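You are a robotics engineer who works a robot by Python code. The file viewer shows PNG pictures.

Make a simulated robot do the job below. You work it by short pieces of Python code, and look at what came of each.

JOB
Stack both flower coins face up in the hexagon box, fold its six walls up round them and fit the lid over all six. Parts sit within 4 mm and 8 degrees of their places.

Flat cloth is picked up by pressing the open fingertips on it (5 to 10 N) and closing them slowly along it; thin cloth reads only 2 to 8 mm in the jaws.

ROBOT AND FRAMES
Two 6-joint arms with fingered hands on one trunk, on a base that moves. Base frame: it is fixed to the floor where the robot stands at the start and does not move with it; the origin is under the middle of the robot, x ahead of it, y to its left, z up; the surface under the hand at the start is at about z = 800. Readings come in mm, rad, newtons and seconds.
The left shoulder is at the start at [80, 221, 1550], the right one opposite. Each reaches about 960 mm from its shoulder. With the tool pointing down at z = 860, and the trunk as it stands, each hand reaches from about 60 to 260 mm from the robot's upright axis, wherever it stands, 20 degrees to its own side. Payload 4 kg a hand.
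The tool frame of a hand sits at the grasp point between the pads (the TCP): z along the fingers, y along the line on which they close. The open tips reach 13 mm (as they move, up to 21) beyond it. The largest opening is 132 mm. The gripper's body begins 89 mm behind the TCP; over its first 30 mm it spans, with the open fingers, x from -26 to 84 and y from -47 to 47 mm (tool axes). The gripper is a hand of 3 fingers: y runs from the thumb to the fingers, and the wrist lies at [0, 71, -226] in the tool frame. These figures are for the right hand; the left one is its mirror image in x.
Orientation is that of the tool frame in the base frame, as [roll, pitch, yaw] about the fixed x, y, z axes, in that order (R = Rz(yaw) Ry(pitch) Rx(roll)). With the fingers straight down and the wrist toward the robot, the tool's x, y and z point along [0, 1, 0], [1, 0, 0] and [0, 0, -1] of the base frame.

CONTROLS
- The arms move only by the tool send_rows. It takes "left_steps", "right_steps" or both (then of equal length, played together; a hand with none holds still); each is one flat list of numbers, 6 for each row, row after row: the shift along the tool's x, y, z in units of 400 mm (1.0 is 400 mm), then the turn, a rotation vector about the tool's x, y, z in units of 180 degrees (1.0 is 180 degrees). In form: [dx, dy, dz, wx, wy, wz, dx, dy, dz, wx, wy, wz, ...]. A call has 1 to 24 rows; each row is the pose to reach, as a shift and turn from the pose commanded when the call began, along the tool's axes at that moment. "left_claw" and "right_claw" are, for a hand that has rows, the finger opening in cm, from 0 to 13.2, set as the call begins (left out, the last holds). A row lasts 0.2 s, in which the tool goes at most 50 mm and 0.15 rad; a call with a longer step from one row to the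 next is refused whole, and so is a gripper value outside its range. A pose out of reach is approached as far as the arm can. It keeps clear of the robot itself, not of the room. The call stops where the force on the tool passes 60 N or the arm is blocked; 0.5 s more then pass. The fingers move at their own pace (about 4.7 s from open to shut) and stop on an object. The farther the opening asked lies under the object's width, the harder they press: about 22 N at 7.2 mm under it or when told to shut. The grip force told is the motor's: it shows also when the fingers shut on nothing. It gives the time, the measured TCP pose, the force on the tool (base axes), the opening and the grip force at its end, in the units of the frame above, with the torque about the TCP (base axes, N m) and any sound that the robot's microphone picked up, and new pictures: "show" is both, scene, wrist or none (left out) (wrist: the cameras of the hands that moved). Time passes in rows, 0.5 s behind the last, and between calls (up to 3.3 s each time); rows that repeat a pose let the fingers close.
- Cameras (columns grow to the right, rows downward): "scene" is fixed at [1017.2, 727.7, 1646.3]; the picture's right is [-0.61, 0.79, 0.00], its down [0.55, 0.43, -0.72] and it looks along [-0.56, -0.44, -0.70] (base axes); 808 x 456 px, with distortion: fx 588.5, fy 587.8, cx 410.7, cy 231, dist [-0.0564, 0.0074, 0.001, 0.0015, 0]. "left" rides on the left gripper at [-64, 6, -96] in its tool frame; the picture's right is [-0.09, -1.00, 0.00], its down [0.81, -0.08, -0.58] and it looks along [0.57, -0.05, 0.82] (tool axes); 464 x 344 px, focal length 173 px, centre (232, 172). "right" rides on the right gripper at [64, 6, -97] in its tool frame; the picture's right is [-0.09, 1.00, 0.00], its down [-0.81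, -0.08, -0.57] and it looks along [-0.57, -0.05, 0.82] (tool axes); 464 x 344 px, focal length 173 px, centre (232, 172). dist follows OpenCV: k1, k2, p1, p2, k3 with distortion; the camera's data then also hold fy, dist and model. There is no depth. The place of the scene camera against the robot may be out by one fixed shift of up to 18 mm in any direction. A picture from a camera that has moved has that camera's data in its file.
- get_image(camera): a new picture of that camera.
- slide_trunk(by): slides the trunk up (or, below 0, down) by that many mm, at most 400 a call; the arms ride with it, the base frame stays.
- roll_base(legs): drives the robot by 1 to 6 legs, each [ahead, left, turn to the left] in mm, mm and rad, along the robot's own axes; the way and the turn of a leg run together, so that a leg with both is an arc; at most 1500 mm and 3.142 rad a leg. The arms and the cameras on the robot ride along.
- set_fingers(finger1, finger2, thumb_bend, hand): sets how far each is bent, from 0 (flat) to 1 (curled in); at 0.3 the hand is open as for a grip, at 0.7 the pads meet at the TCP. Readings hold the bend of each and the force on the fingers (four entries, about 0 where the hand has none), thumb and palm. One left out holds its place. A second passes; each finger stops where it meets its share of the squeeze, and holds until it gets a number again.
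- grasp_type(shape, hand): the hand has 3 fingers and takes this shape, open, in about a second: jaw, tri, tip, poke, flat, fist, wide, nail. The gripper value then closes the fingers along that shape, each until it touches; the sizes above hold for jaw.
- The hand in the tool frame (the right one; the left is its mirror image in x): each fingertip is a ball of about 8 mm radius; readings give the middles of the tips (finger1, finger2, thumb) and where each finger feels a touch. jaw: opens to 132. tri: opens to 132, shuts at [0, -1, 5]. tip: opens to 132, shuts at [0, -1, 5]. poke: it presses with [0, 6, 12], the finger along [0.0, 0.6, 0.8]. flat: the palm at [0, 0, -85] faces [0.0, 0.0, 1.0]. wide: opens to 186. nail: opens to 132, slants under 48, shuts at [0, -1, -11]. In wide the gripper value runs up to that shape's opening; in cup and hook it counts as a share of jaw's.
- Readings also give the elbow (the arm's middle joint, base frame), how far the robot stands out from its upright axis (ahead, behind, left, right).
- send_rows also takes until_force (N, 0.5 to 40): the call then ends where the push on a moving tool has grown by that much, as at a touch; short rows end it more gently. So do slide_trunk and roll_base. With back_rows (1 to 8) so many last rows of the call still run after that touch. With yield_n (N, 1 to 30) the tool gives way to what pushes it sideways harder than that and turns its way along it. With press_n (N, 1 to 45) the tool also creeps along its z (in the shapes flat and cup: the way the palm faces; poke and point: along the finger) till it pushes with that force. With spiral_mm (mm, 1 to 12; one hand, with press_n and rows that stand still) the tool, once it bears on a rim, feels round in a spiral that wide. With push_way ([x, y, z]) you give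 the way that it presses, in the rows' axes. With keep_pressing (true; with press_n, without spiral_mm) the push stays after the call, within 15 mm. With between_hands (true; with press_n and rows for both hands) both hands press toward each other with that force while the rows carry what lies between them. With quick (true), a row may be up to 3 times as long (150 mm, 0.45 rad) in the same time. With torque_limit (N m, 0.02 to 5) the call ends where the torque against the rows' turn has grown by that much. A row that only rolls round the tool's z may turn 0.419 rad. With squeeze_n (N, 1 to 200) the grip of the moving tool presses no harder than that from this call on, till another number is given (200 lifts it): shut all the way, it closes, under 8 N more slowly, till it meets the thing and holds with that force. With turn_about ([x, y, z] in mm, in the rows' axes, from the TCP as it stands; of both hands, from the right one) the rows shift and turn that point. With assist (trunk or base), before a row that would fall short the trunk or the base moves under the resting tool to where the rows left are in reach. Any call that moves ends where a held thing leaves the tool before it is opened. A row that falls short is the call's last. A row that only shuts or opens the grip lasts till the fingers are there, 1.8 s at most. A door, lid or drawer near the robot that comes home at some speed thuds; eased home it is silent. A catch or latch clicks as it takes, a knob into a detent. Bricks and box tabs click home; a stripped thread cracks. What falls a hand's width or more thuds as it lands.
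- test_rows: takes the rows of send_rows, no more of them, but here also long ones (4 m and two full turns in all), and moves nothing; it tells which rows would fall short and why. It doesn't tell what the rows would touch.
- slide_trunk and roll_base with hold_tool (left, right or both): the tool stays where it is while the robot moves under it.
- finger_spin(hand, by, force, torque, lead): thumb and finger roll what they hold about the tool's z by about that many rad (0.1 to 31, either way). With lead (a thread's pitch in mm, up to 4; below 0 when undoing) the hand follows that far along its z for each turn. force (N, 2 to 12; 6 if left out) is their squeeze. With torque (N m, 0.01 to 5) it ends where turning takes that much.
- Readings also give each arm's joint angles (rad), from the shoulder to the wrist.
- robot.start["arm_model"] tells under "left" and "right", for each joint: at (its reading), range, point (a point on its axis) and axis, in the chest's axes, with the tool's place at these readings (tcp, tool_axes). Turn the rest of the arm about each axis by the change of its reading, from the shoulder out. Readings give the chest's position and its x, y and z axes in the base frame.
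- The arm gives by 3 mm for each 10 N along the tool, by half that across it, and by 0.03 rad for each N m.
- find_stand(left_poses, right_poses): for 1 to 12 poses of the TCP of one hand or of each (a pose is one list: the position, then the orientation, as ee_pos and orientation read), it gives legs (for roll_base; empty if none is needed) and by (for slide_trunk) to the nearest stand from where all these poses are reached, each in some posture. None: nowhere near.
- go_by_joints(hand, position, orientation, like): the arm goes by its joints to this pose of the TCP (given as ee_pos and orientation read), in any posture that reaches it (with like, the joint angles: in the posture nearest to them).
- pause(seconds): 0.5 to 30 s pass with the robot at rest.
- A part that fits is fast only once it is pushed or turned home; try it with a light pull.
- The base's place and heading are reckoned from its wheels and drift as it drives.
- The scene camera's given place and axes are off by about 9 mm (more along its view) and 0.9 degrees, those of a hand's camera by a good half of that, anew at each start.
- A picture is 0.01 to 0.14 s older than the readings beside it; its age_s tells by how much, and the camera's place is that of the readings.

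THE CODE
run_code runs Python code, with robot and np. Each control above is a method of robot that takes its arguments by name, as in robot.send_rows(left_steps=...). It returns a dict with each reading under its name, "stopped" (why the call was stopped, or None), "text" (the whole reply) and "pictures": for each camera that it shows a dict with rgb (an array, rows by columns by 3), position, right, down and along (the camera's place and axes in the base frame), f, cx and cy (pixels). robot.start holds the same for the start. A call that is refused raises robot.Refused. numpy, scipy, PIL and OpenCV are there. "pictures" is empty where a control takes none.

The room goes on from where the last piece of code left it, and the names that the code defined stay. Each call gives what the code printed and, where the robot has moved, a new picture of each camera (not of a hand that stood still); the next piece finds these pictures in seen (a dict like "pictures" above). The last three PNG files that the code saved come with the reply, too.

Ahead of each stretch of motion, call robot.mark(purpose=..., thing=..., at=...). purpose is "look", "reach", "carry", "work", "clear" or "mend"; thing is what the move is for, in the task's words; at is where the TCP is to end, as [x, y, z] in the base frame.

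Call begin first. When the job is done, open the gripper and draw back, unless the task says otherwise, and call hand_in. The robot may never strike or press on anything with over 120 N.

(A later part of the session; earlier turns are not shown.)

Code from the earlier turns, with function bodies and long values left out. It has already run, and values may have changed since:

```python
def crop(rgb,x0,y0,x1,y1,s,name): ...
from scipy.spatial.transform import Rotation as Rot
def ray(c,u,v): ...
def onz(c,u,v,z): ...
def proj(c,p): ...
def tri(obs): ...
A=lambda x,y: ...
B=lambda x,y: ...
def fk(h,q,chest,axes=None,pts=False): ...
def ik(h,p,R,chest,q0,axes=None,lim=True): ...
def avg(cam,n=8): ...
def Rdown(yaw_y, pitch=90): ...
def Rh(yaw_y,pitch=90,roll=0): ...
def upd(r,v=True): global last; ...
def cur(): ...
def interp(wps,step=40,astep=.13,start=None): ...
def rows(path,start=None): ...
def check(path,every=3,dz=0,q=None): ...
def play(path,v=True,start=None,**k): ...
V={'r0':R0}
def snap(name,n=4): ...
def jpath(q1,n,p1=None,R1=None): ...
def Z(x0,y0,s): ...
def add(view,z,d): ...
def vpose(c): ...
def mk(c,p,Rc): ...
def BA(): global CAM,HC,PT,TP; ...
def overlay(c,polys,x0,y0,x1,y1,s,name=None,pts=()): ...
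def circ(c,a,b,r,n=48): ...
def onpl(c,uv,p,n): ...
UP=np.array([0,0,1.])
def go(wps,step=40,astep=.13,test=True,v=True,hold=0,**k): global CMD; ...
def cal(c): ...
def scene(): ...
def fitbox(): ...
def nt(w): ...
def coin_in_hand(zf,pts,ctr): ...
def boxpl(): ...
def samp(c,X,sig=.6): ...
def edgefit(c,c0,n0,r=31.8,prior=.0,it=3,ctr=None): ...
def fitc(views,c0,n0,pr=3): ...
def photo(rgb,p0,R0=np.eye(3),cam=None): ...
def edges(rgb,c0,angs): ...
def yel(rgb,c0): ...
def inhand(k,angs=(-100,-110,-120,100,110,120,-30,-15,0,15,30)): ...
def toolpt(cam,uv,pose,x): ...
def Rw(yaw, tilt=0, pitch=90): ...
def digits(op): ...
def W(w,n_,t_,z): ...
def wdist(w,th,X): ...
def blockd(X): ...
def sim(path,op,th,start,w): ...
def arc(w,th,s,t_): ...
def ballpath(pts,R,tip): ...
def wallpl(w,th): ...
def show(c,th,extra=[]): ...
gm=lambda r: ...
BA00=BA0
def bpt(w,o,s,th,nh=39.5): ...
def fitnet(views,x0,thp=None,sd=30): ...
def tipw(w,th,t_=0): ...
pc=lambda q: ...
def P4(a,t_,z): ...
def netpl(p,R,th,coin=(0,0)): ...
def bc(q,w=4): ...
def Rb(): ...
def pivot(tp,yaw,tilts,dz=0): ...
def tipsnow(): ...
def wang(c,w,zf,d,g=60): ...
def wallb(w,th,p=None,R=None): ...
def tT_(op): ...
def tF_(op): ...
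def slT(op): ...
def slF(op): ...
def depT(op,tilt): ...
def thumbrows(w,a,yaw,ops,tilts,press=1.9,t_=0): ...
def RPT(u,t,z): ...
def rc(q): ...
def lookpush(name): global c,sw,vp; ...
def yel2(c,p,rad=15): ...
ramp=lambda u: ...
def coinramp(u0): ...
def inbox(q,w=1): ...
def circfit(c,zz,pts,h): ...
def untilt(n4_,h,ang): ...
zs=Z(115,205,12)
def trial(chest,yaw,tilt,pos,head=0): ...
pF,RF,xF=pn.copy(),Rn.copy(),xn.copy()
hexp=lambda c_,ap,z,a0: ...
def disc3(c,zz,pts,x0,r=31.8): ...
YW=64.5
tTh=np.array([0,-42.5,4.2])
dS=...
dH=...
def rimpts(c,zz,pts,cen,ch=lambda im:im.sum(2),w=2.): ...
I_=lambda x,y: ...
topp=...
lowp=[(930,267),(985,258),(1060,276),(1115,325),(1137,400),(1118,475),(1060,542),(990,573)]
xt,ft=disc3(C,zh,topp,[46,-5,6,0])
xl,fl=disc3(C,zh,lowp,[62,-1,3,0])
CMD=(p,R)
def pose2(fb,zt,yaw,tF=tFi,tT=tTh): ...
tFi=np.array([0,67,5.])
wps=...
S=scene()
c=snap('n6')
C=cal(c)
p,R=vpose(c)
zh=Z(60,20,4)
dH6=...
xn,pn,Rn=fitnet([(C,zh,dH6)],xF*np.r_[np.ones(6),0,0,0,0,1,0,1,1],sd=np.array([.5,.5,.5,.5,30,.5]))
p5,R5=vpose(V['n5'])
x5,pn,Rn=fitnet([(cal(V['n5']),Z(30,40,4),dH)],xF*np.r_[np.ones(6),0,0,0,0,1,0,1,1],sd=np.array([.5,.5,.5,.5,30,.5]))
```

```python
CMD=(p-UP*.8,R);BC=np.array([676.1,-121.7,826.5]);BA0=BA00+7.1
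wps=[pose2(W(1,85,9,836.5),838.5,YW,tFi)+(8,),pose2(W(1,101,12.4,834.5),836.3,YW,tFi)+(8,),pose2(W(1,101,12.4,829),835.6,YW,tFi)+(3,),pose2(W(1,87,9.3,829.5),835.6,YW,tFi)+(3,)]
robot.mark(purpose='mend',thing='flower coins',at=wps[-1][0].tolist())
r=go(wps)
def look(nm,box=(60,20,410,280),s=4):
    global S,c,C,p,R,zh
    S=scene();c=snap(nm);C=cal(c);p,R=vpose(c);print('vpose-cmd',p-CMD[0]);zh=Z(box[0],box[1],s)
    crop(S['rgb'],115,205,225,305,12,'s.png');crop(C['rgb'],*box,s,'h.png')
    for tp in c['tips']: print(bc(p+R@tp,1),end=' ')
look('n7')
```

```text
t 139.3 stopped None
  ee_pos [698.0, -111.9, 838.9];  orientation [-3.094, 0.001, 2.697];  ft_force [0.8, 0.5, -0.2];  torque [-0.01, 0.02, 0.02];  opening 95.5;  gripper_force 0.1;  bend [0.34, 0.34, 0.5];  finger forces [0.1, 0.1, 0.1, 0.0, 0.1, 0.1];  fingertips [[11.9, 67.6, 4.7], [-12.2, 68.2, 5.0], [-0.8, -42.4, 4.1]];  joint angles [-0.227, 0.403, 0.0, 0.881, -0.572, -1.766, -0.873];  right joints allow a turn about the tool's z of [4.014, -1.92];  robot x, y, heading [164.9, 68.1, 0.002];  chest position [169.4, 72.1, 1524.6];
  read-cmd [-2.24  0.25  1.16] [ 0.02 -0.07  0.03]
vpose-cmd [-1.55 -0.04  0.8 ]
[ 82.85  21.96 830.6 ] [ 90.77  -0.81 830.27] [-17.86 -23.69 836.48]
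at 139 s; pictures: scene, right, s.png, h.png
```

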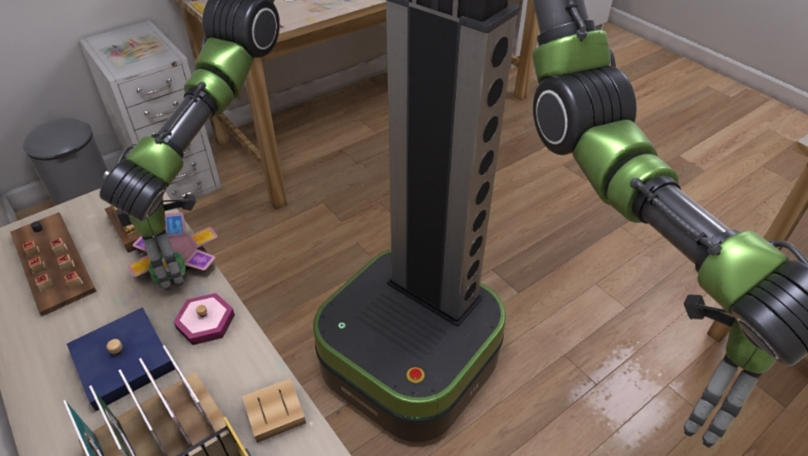

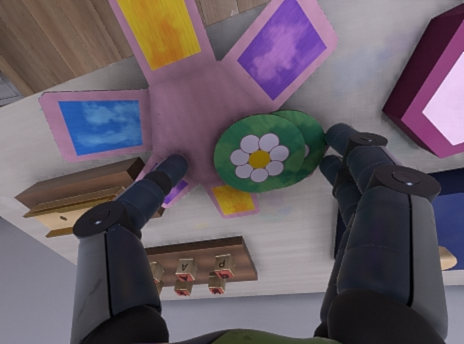

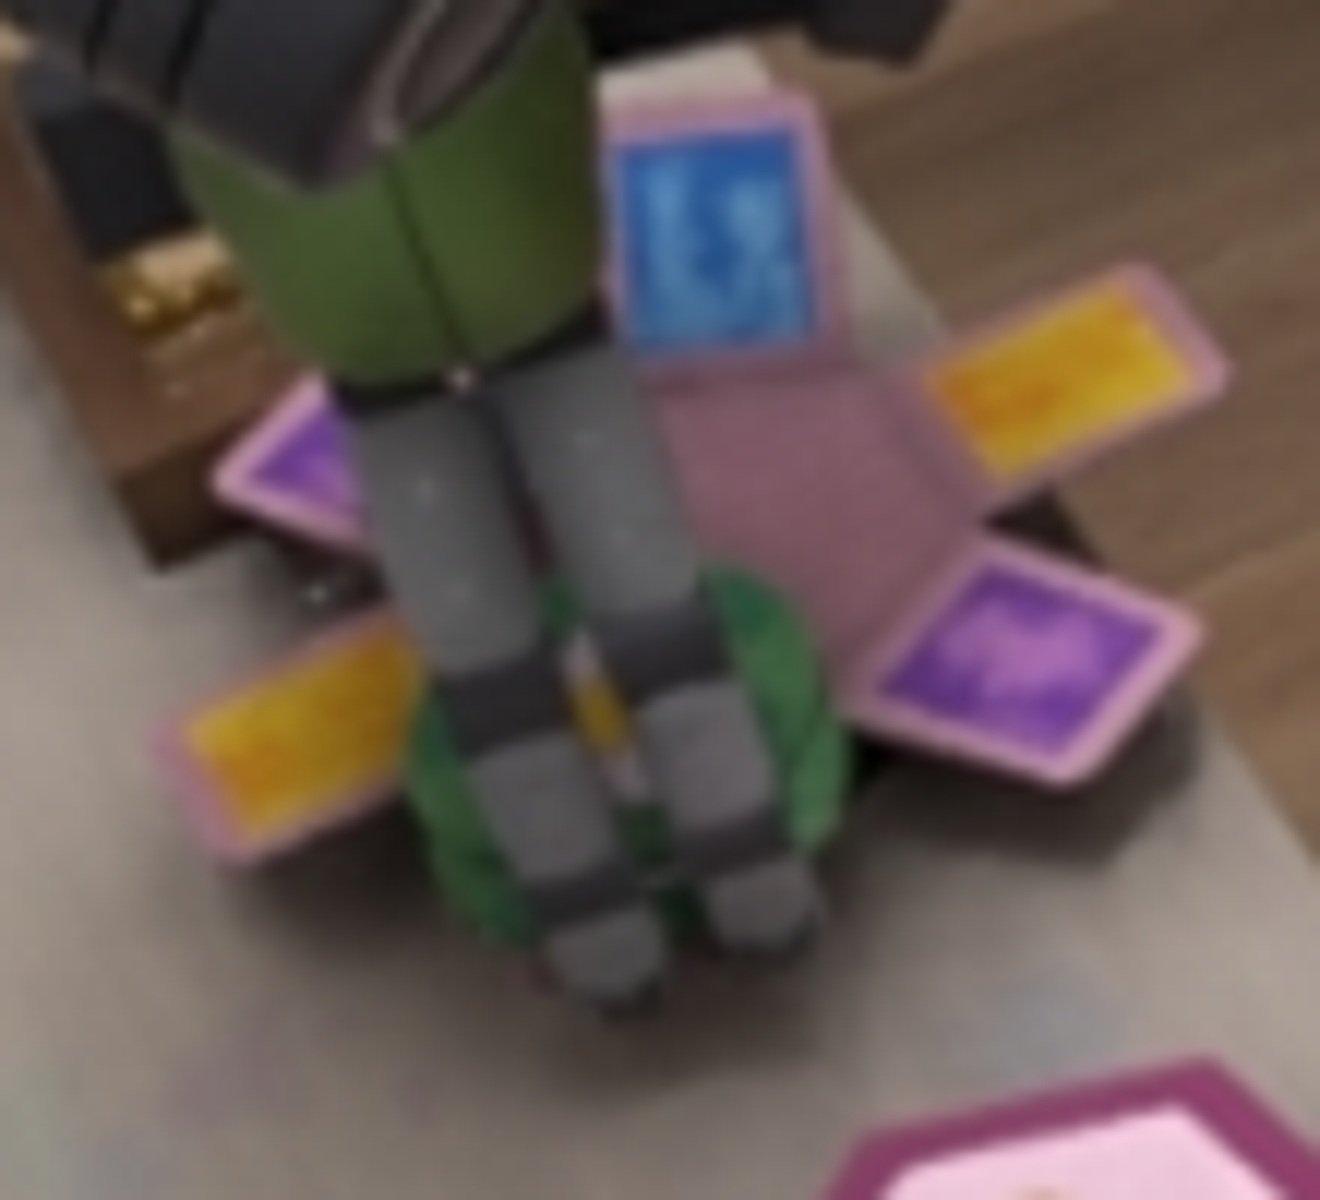

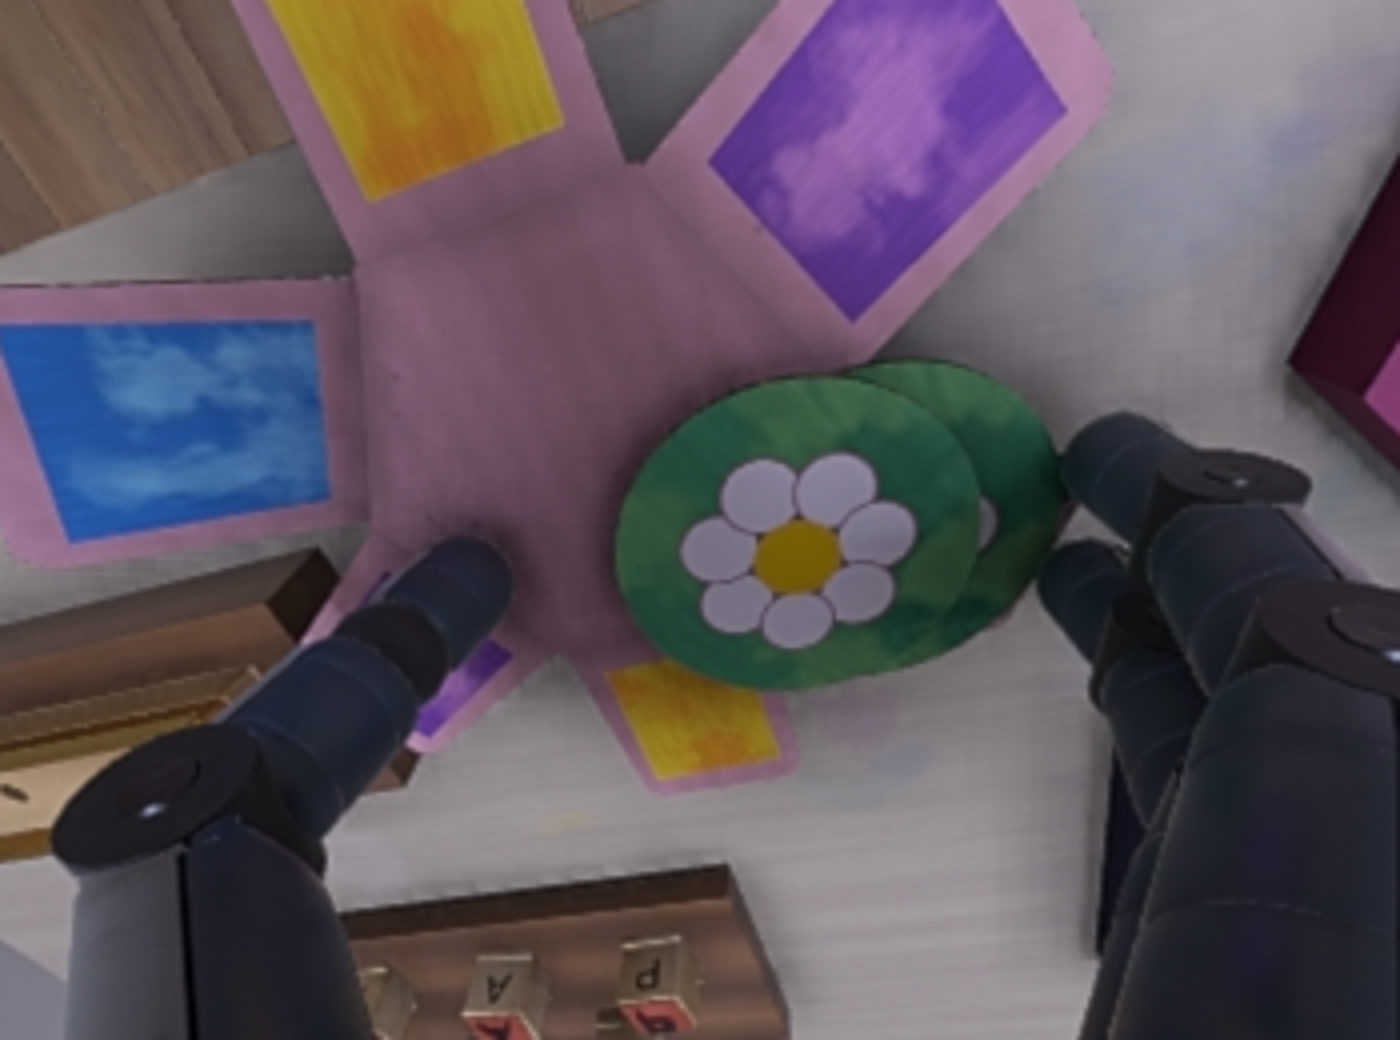

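```python
wps=[pose2(W(1,82,8,830.5),835.7,YW,tFi)+(2.5,),pose2(W(1,71,5.5,831.8),836.0,YW,tFi)+(2.5,)]
robot.mark(purpose='mend',thing='flower coins',at=wps[-1][0].tolist())
r=go(wps);look('n8')
```

```text
t 141.2 stopped None
  ee_pos [689.7, -126.1, 839.9];  orientation [-3.112, -0.002, 2.695];  ft_force [0.2, 0.2, 0.0];  torque [0.02, -0.02, 0.01];  opening 95.2;  gripper_force 0.1;  bend [0.34, 0.34, 0.5];  finger forces [0.1, 0.1, 0.1, 0.0, 0.0, 0.1];  fingertips [[11.9, 67.6, 4.7], [-12.2, 68.2, 5.0], [-0.8, -42.4, 4.1]];  joint angles [-0.197, 0.351, 0.0, 0.969, -0.574, -1.768, -0.916];  right joints allow a turn about the tool's z of [4.014, -1.92];  robot x, y, heading [164.9, 68.1, 0.002];  chest position [169.4, 72.2, 1524.6];
  read-cmd [-2.28  0.43  1.02] [ 0.13  0.07 -0.09]
vpose-cmd [-2.02  0.53  0.19]
[ 66.98  18.81 832.36] [ 74.87  -3.97 831.98] [-33.88 -26.72 836.25]
at 141 s; pictures: scene, right, s.png, h.png
```

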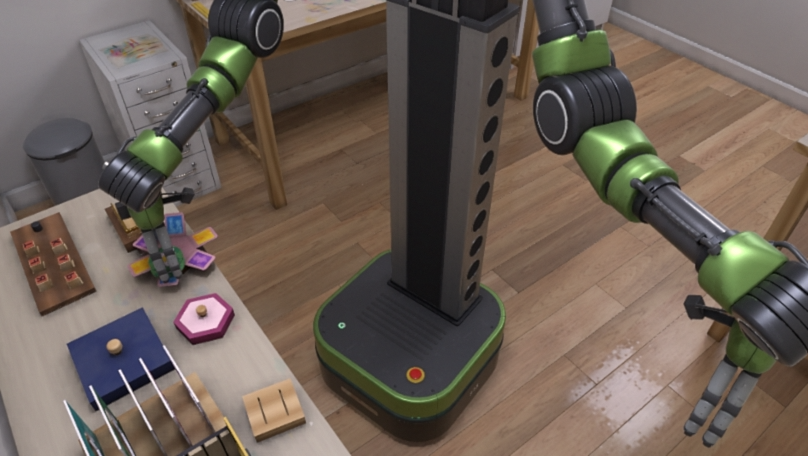

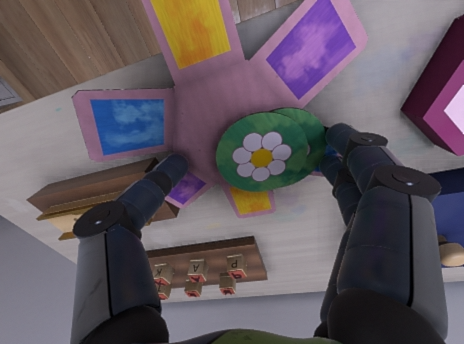

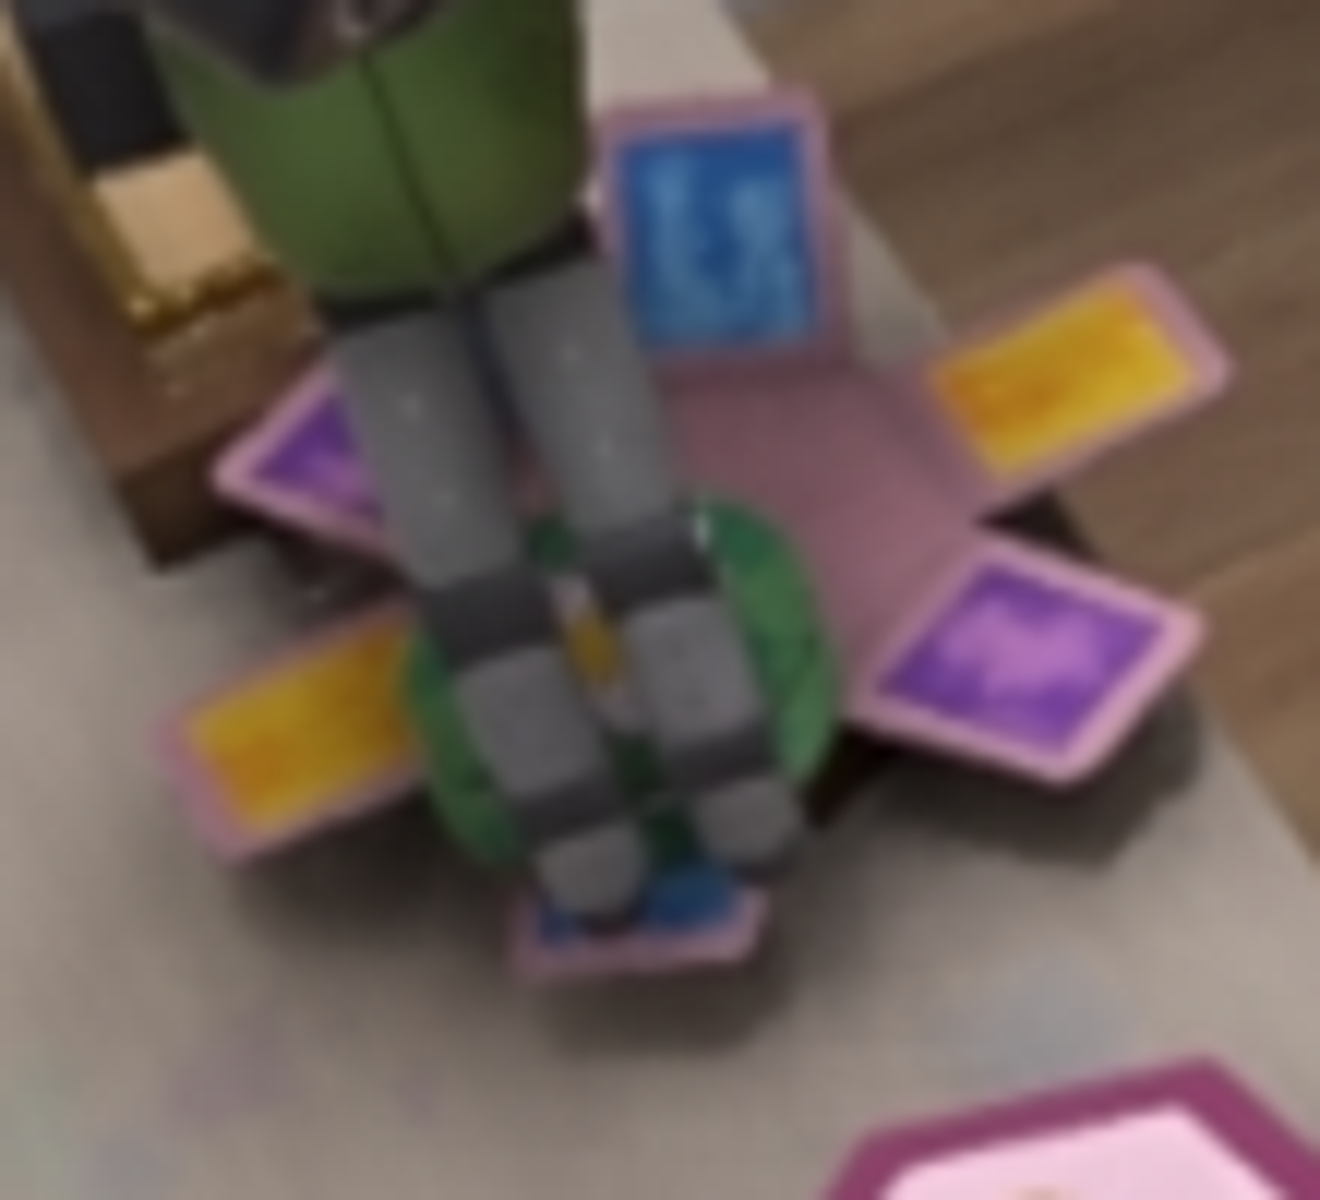

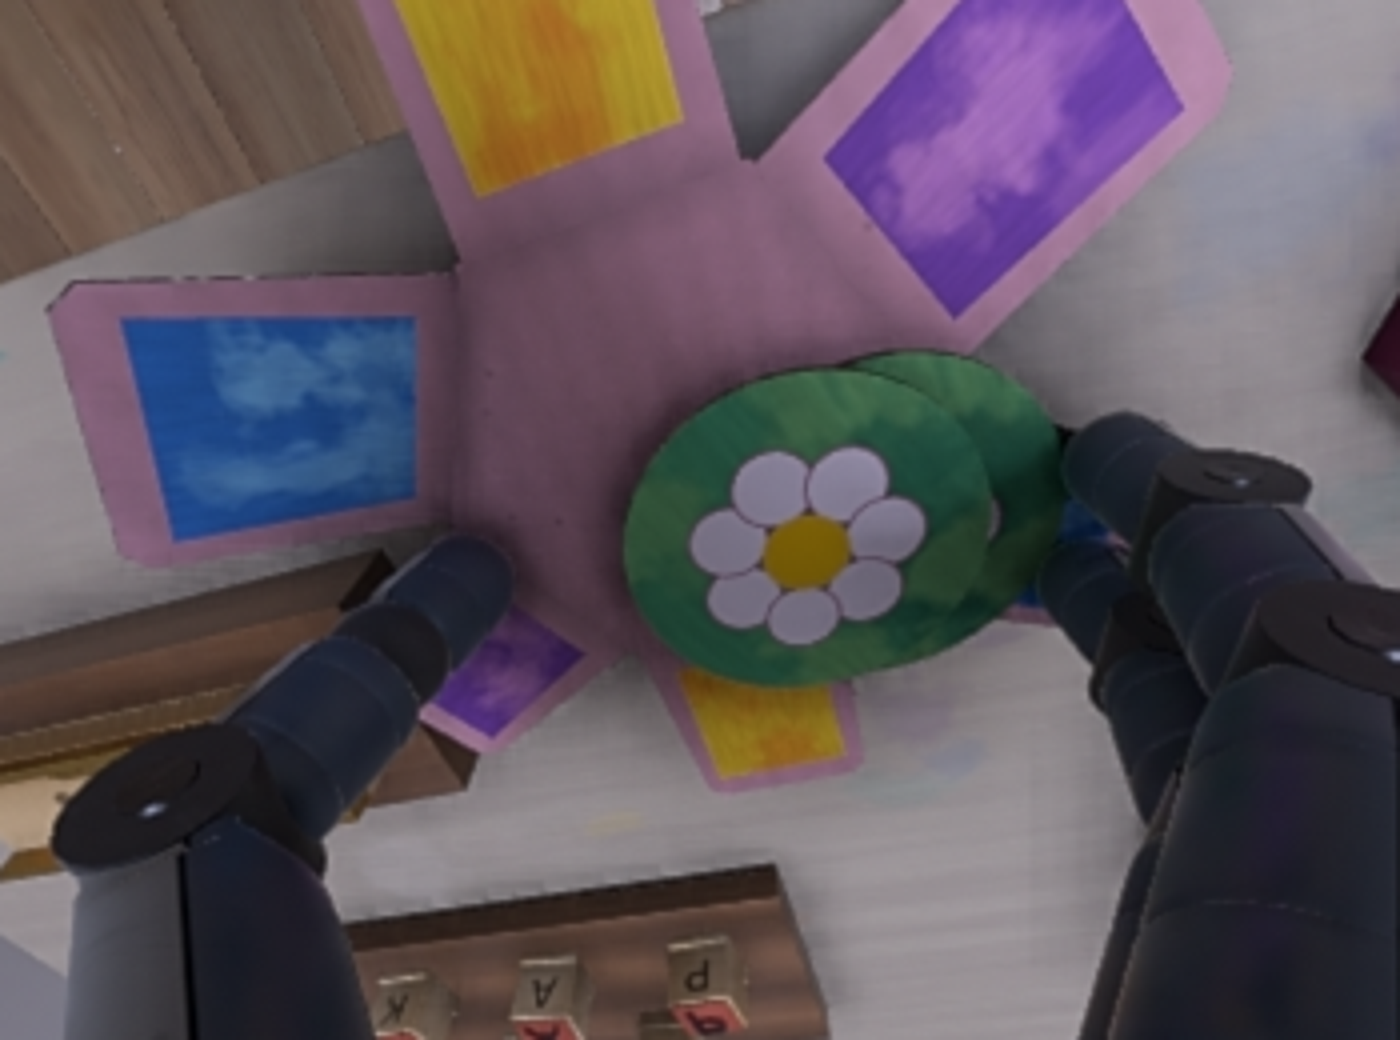

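```python
dH={(3,0,1):(479,199),(3,0,-1):(685,119),(2,0,1):(822,157),(2,0,-1):(955,322),(2,1,-1):(1186,107),(4,0,-1):(416,317),(4,0,1):(417,498),(4,1,1):(174,542),(4,1,-1):(120,318),(0,0,-1):(678,669),(0,1,-1):(725,780),(0,1,1):(848,753),(5,0,1):(586,652),(5,1,1):(493,739),'c':(806,552)}
SD=np.array([.5,.5,.5,.5,30,.5]);xF0=xF*np.r_[np.ones(6),0,0,0,0,1,0,1,1]
xn,pn,Rn=fitnet([(C,zh,dH)],xF0,sd=SD)
topp=[(624,550),(645,475),(705,405),(810,369),(900,385),(965,432),(993,515),(968,600),(905,660),(800,688),(710,672),(645,615)]
lowp=[(850,362),(910,350),(990,367),(1045,412),(1066,490),(1038,580),(985,633),(920,665)]
a=circfit(C,zh,topp,6);b=circfit(C,zh,lowp,3);print(a,b)
R60=Rot.from_euler('z',60,degrees=True).as_matrix()
ta=R.T@(pn+Rn@R60@np.r_[a[0],6]-p);tb=R.T@(pn+Rn@R60@np.r_[b[0],3]-p);print(ta,tb)
for tp in c['tips']: print(inbox(p+R@tp))
```

```text
centre [ 674.55 -121.79  826.87] shift [-14.65  -8.42   0.37] tilt 1.1 toward 31.0 rot [-0.5   0.96  6.27] walls [ 0.04 -0.    0.01  0.   45.67 -0.03] coin [20.43 16.93] rms 0.34
(array([25.02, -9.63]), array([ 0.4 , -0.15,  0.49,  0.55,  0.18,  0.26,  0.05,  0.38,  0.69,  0.06,  0.51,  0.31])) (array([37.73, -4.73]), array([ 0.12,  0.48,  0.27,  0.09, -0.54, -0.05,  0.25,  0.66]))
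[-1.44 18.1   6.16] [-0.81 31.75  8.95]
[67.73 18.76  6.63]
[75.95 -3.9   6.51]
[-32.52 -28.21   8.93]
at 141 s; pictures: none, as the robot has not moved
```

```python
r=go([pose2(W(1,71,5.3,832.4),837.0,YW,tFi)],v=False)
r=upd(robot.set_fingers(thumb_bend=.70,hand='right'));r=upd(robot.pause(seconds=2))
look('n9')
```

```text
read-cmd [-2.44  0.54  0.28] [ 0.31 -0.02 -0.09]
t 142.7 stopped None
  ee_pos [690.1, -126.0, 841.1];  orientation [-3.112, 0.0, 2.696];  ft_force [-0.2, -0.5, 1.4];  mean force [0.13, 0.01, 0.45];  torque [-0.06, 0.03, -0.01];  opening 92.9;  gripper_force 0.6;  bend [0.34, 0.34, 0.53];  finger forces [0.2, 0.2, 0.0, 0.0, 1.3, 0.0];  fingertips [[11.7, 67.5, 5.0], [-12.2, 68.2, 5.0], [-0.2, -39.6, 5.4]];  touch [None, None, [4.0, -43.9, 14.7]];  joint angles [-0.197, 0.351, 0.0, 0.969, -0.576, -1.77, -0.916];  robot x, y, heading [164.9, 68.1, 0.002];  chest position [169.3, 72.2, 1524.6];
t 144.8 stopped None
  ee_pos [690.1, -125.9, 841.3];  orientation [-3.11, 0.0, 2.696];  ft_force [0.1, -0.1, 2.2];  mean force [0.03, 0.1, 1.81];  torque [-0.1, 0.01, -0.01];  opening 93.0;  gripper_force 1.2;  bend [0.34, 0.34, 0.54];  finger forces [0.0, 0.0, 0.1, 0.1, 2.0, 0.0];  fingertips [[11.7, 67.5, 5.0], [-12.2, 68.2, 5.0], [0.9, -40.3, 6.4]];  touch [None, None, [3.3, -43.5, 14.9]];  joint angles [-0.199, 0.353, 0.0, 0.967, -0.576, -1.772, -0.916];  robot x, y, heading [164.9, 68.1, 0.002];  chest position [169.2, 72.3, 1524.6];
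vpose-cmd [-1.65  0.86  0.46]
[ 67.42  18.37 832.98] [ 75.37  -4.19 832.93] [-31.96 -24.74 835.11]
at 145 s; pictures: scene, s.png, h.png
```

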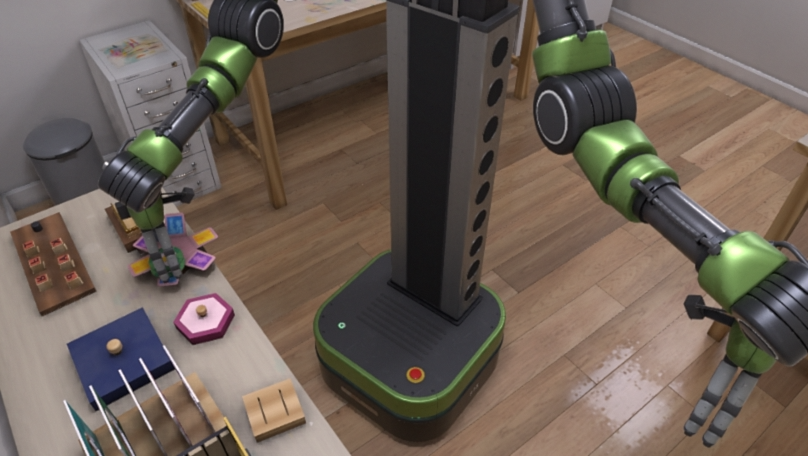

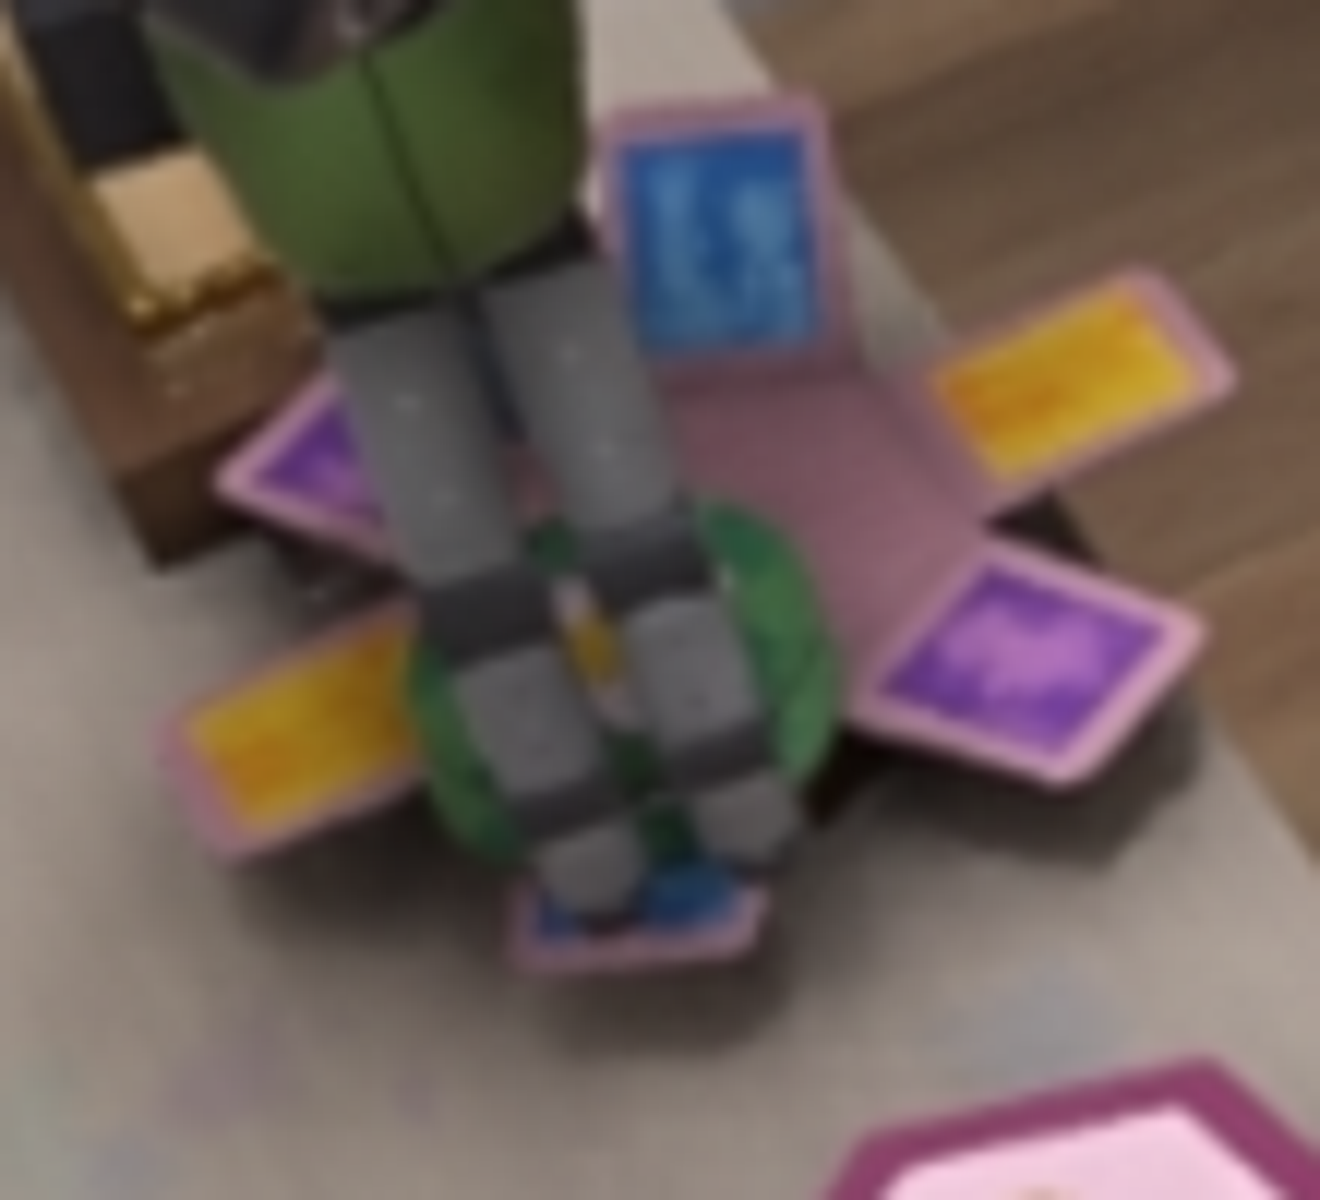

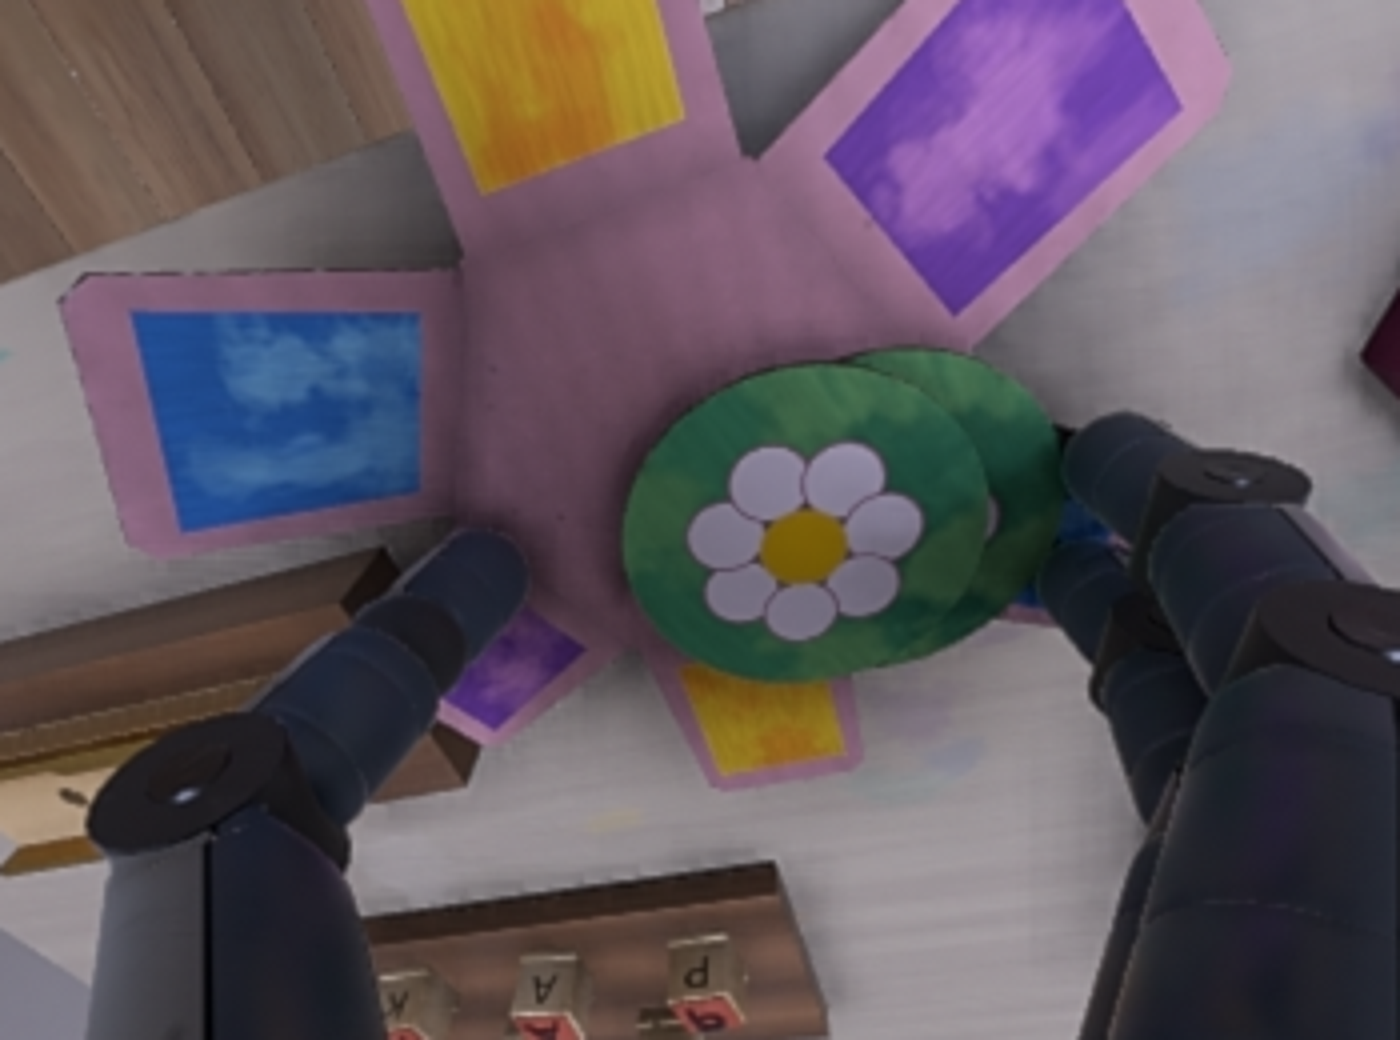

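```python
r=upd(robot.set_fingers(thumb_bend=.615,hand='right'),False)
r=go([pose2(W(1,71,5.3,832.4),840.5,YW,tFi)],hold=4)
r=go([pose2(W(1,71,5.3,832.4),837.3,YW,tFi)])
look('n10')
```

```text
t 146.7 stopped None
  ee_pos [691.0, -127.3, 842.1];  orientation [-3.081, -0.005, 2.696];  ft_force [0.5, -0.1, 0.5];  mean force [-0.15, 0.13, 0.08];  torque [0.0, 0.0, 0.01];  opening 89.8;  gripper_force 0.4;  bend [0.34, 0.34, 0.56];  finger forces [0.1, 0.1, 0.0, 0.0, 0.0, 0.0];  fingertips [[11.7, 67.5, 5.0], [-12.2, 68.2, 5.0], [-0.1, -36.6, 5.8]];  joint angles [-0.208, 0.372, 0.0, 0.937, -0.593, -1.789, -0.909];  right joints allow a turn about the tool's z of [4.014, -1.92];  robot x, y, heading [164.9, 68.1, 0.002];  chest position [169.3, 72.1, 1524.6];
  read-cmd [-1.26 -0.9   0.24] [ 0.44  0.11 -0.03]
t 147.2 stopped None
  ee_pos [693.0, -126.7, 840.6];  orientation [-3.103, -0.002, 2.695];  ft_force [-0.5, -0.7, 0.6];  torque [0.02, 0.0, -0.02];  opening 89.8;  gripper_force 0.0;  bend [0.34, 0.34, 0.56];  finger forces [0.0, 0.0, 0.1, 0.0, 0.0, 0.0];  fingertips [[11.7, 67.5, 5.0], [-12.2, 68.2, 5.0], [-0.1, -36.6, 5.8]];  joint angles [-0.199, 0.356, 0.0, 0.962, -0.579, -1.775, -0.916];  right joints allow a turn about the tool's z of [4.014, -1.92];  robot x, y, heading [164.9, 68.1, 0.002];  chest position [169.4, 72.3, 1524.6];
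  read-cmd [ 0.85 -0.08  0.69] [-0.01  0.13 -0.09]
vpose-cmd [0.49 0.2  0.86]
[ 68.4   16.33 833.18] [ 76.34  -6.23 833.09] [-27.13 -26.56 836.39]
at 147 s; pictures: scene, right, s.png, h.png
```

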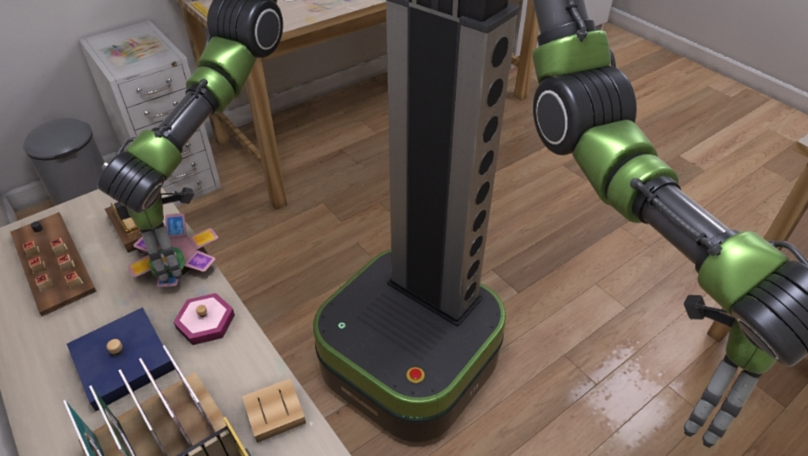

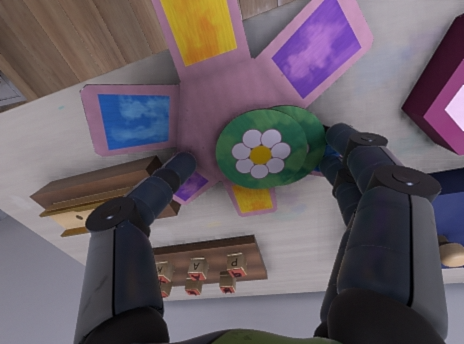

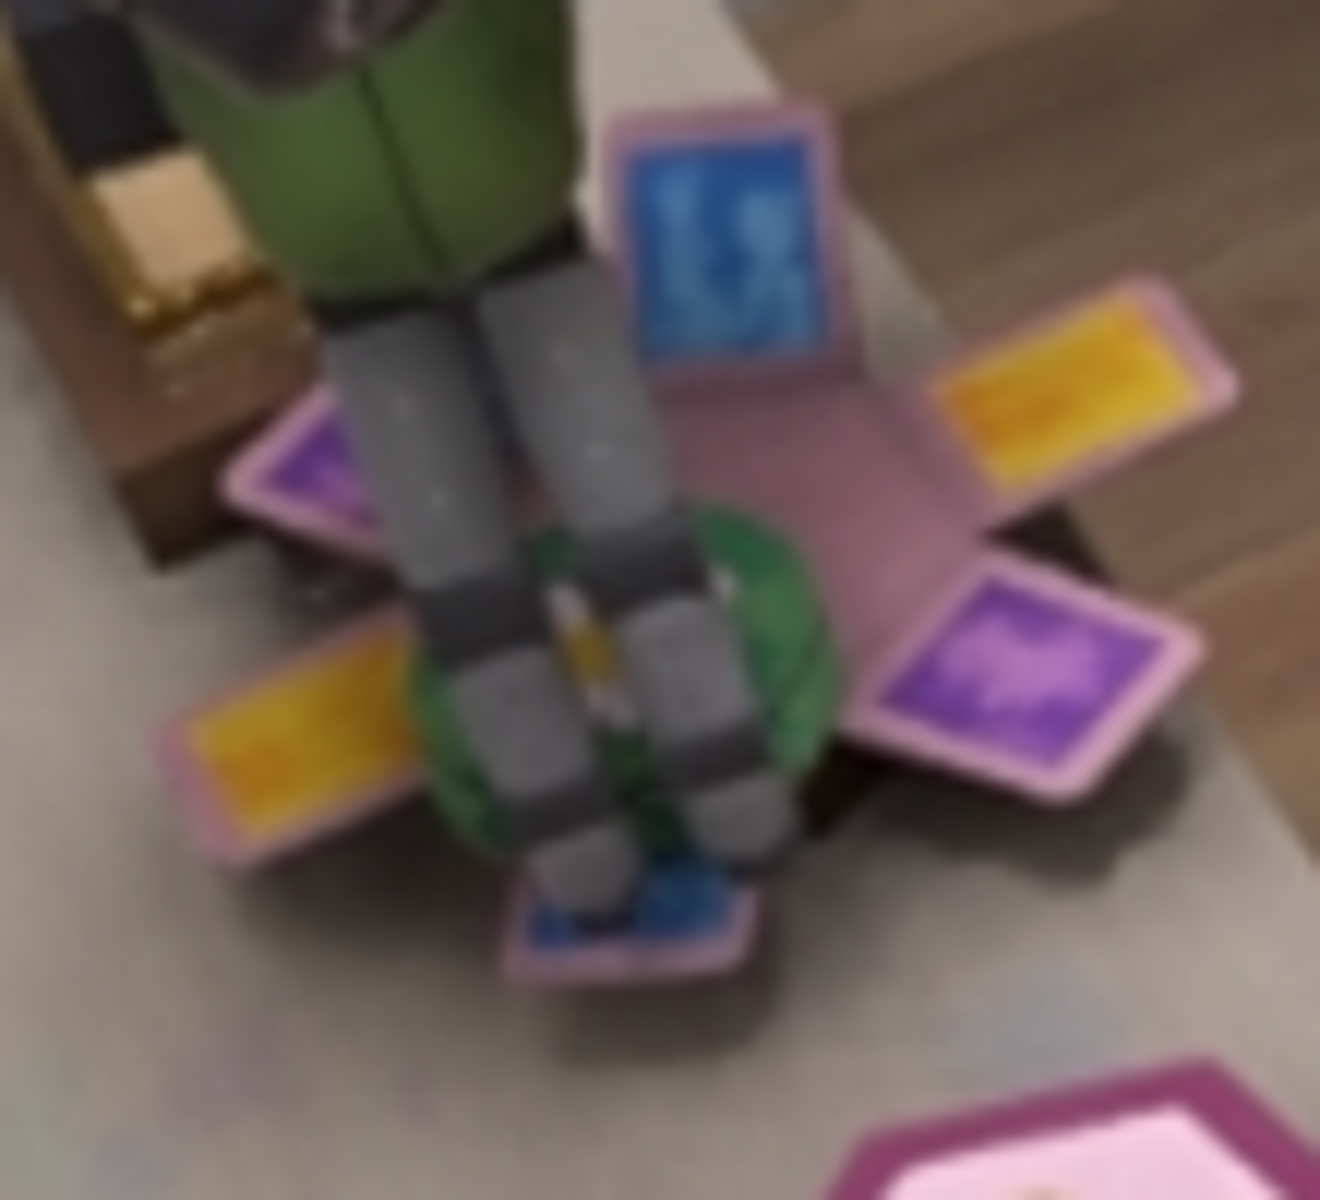

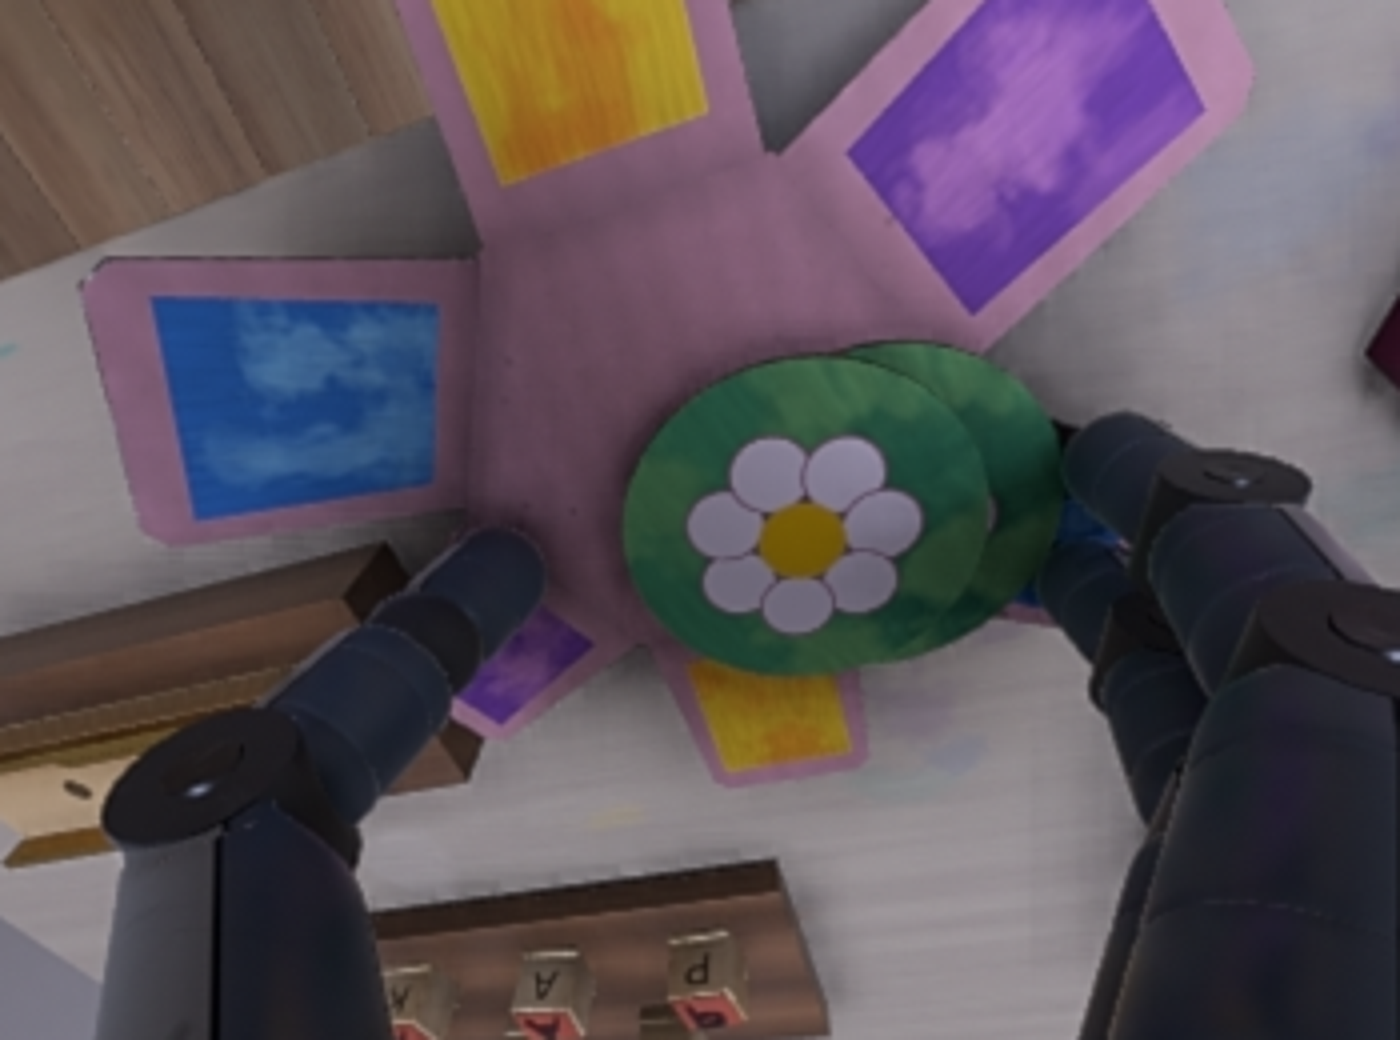

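```python
r=go([pose2(W(1,71,6.3,832.3),839.8,YW,tFi)],v=False)
r=upd(robot.set_fingers(thumb_bend=.62,hand='right'))
r=upd(robot.pause(seconds=.7))
look('n11')
```

```text
read-cmd [-0.41 -0.64  0.21] [ 0.34  0.09 -0.03]
t 149.1 stopped None
  ee_pos [691.0, -126.3, 841.7];  orientation [-3.085, -0.004, 2.696];  ft_force [0.4, -0.2, 0.0];  mean force [-0.18, -0.06, -0.13];  torque [0.02, 0.04, -0.02];  opening 80.0;  gripper_force 0.0;  bend [0.34, 0.34, 0.6];  finger forces [0.0, 0.1, 0.1, 0.1, 0.0, 0.0];  fingertips [[11.7, 67.5, 5.0], [-12.2, 68.2, 5.0], [-0.6, -27.5, 4.2]];  joint angles [-0.206, 0.365, 0.0, 0.948, -0.59, -1.787, -0.909];  robot x, y, heading [164.9, 68.1, 0.002];  chest position [169.5, 72.2, 1524.6];
t 149.8 stopped None
  ee_pos [691.0, -126.3, 841.7];  orientation [-3.085, -0.004, 2.696];  ft_force [-0.2, 0.1, 0.3];  mean force [-0.07, -0.08, -0.03];  torque [-0.02, -0.02, 0.02];  opening 75.6;  gripper_force 0.0;  bend [0.34, 0.34, 0.62];  finger forces [0.1, 0.0, 0.0, 0.1, 0.0, 0.0];  fingertips [[11.7, 67.5, 5.0], [-12.2, 68.2, 5.0], [0.9, -22.6, 3.2]];  joint angles [-0.206, 0.365, 0.0, 0.948, -0.59, -1.787, -0.909];  robot x, y, heading [164.9, 68.1, 0.002];  chest position [169.5, 72.2, 1524.6];
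vpose-cmd [-0.72  0.07  0.42]
[ 67.51  18.19 833.07] [ 75.46  -4.36 832.95] [-14.78 -19.5  839.89]
at 150 s; pictures: scene, right, s.png, h.png
```

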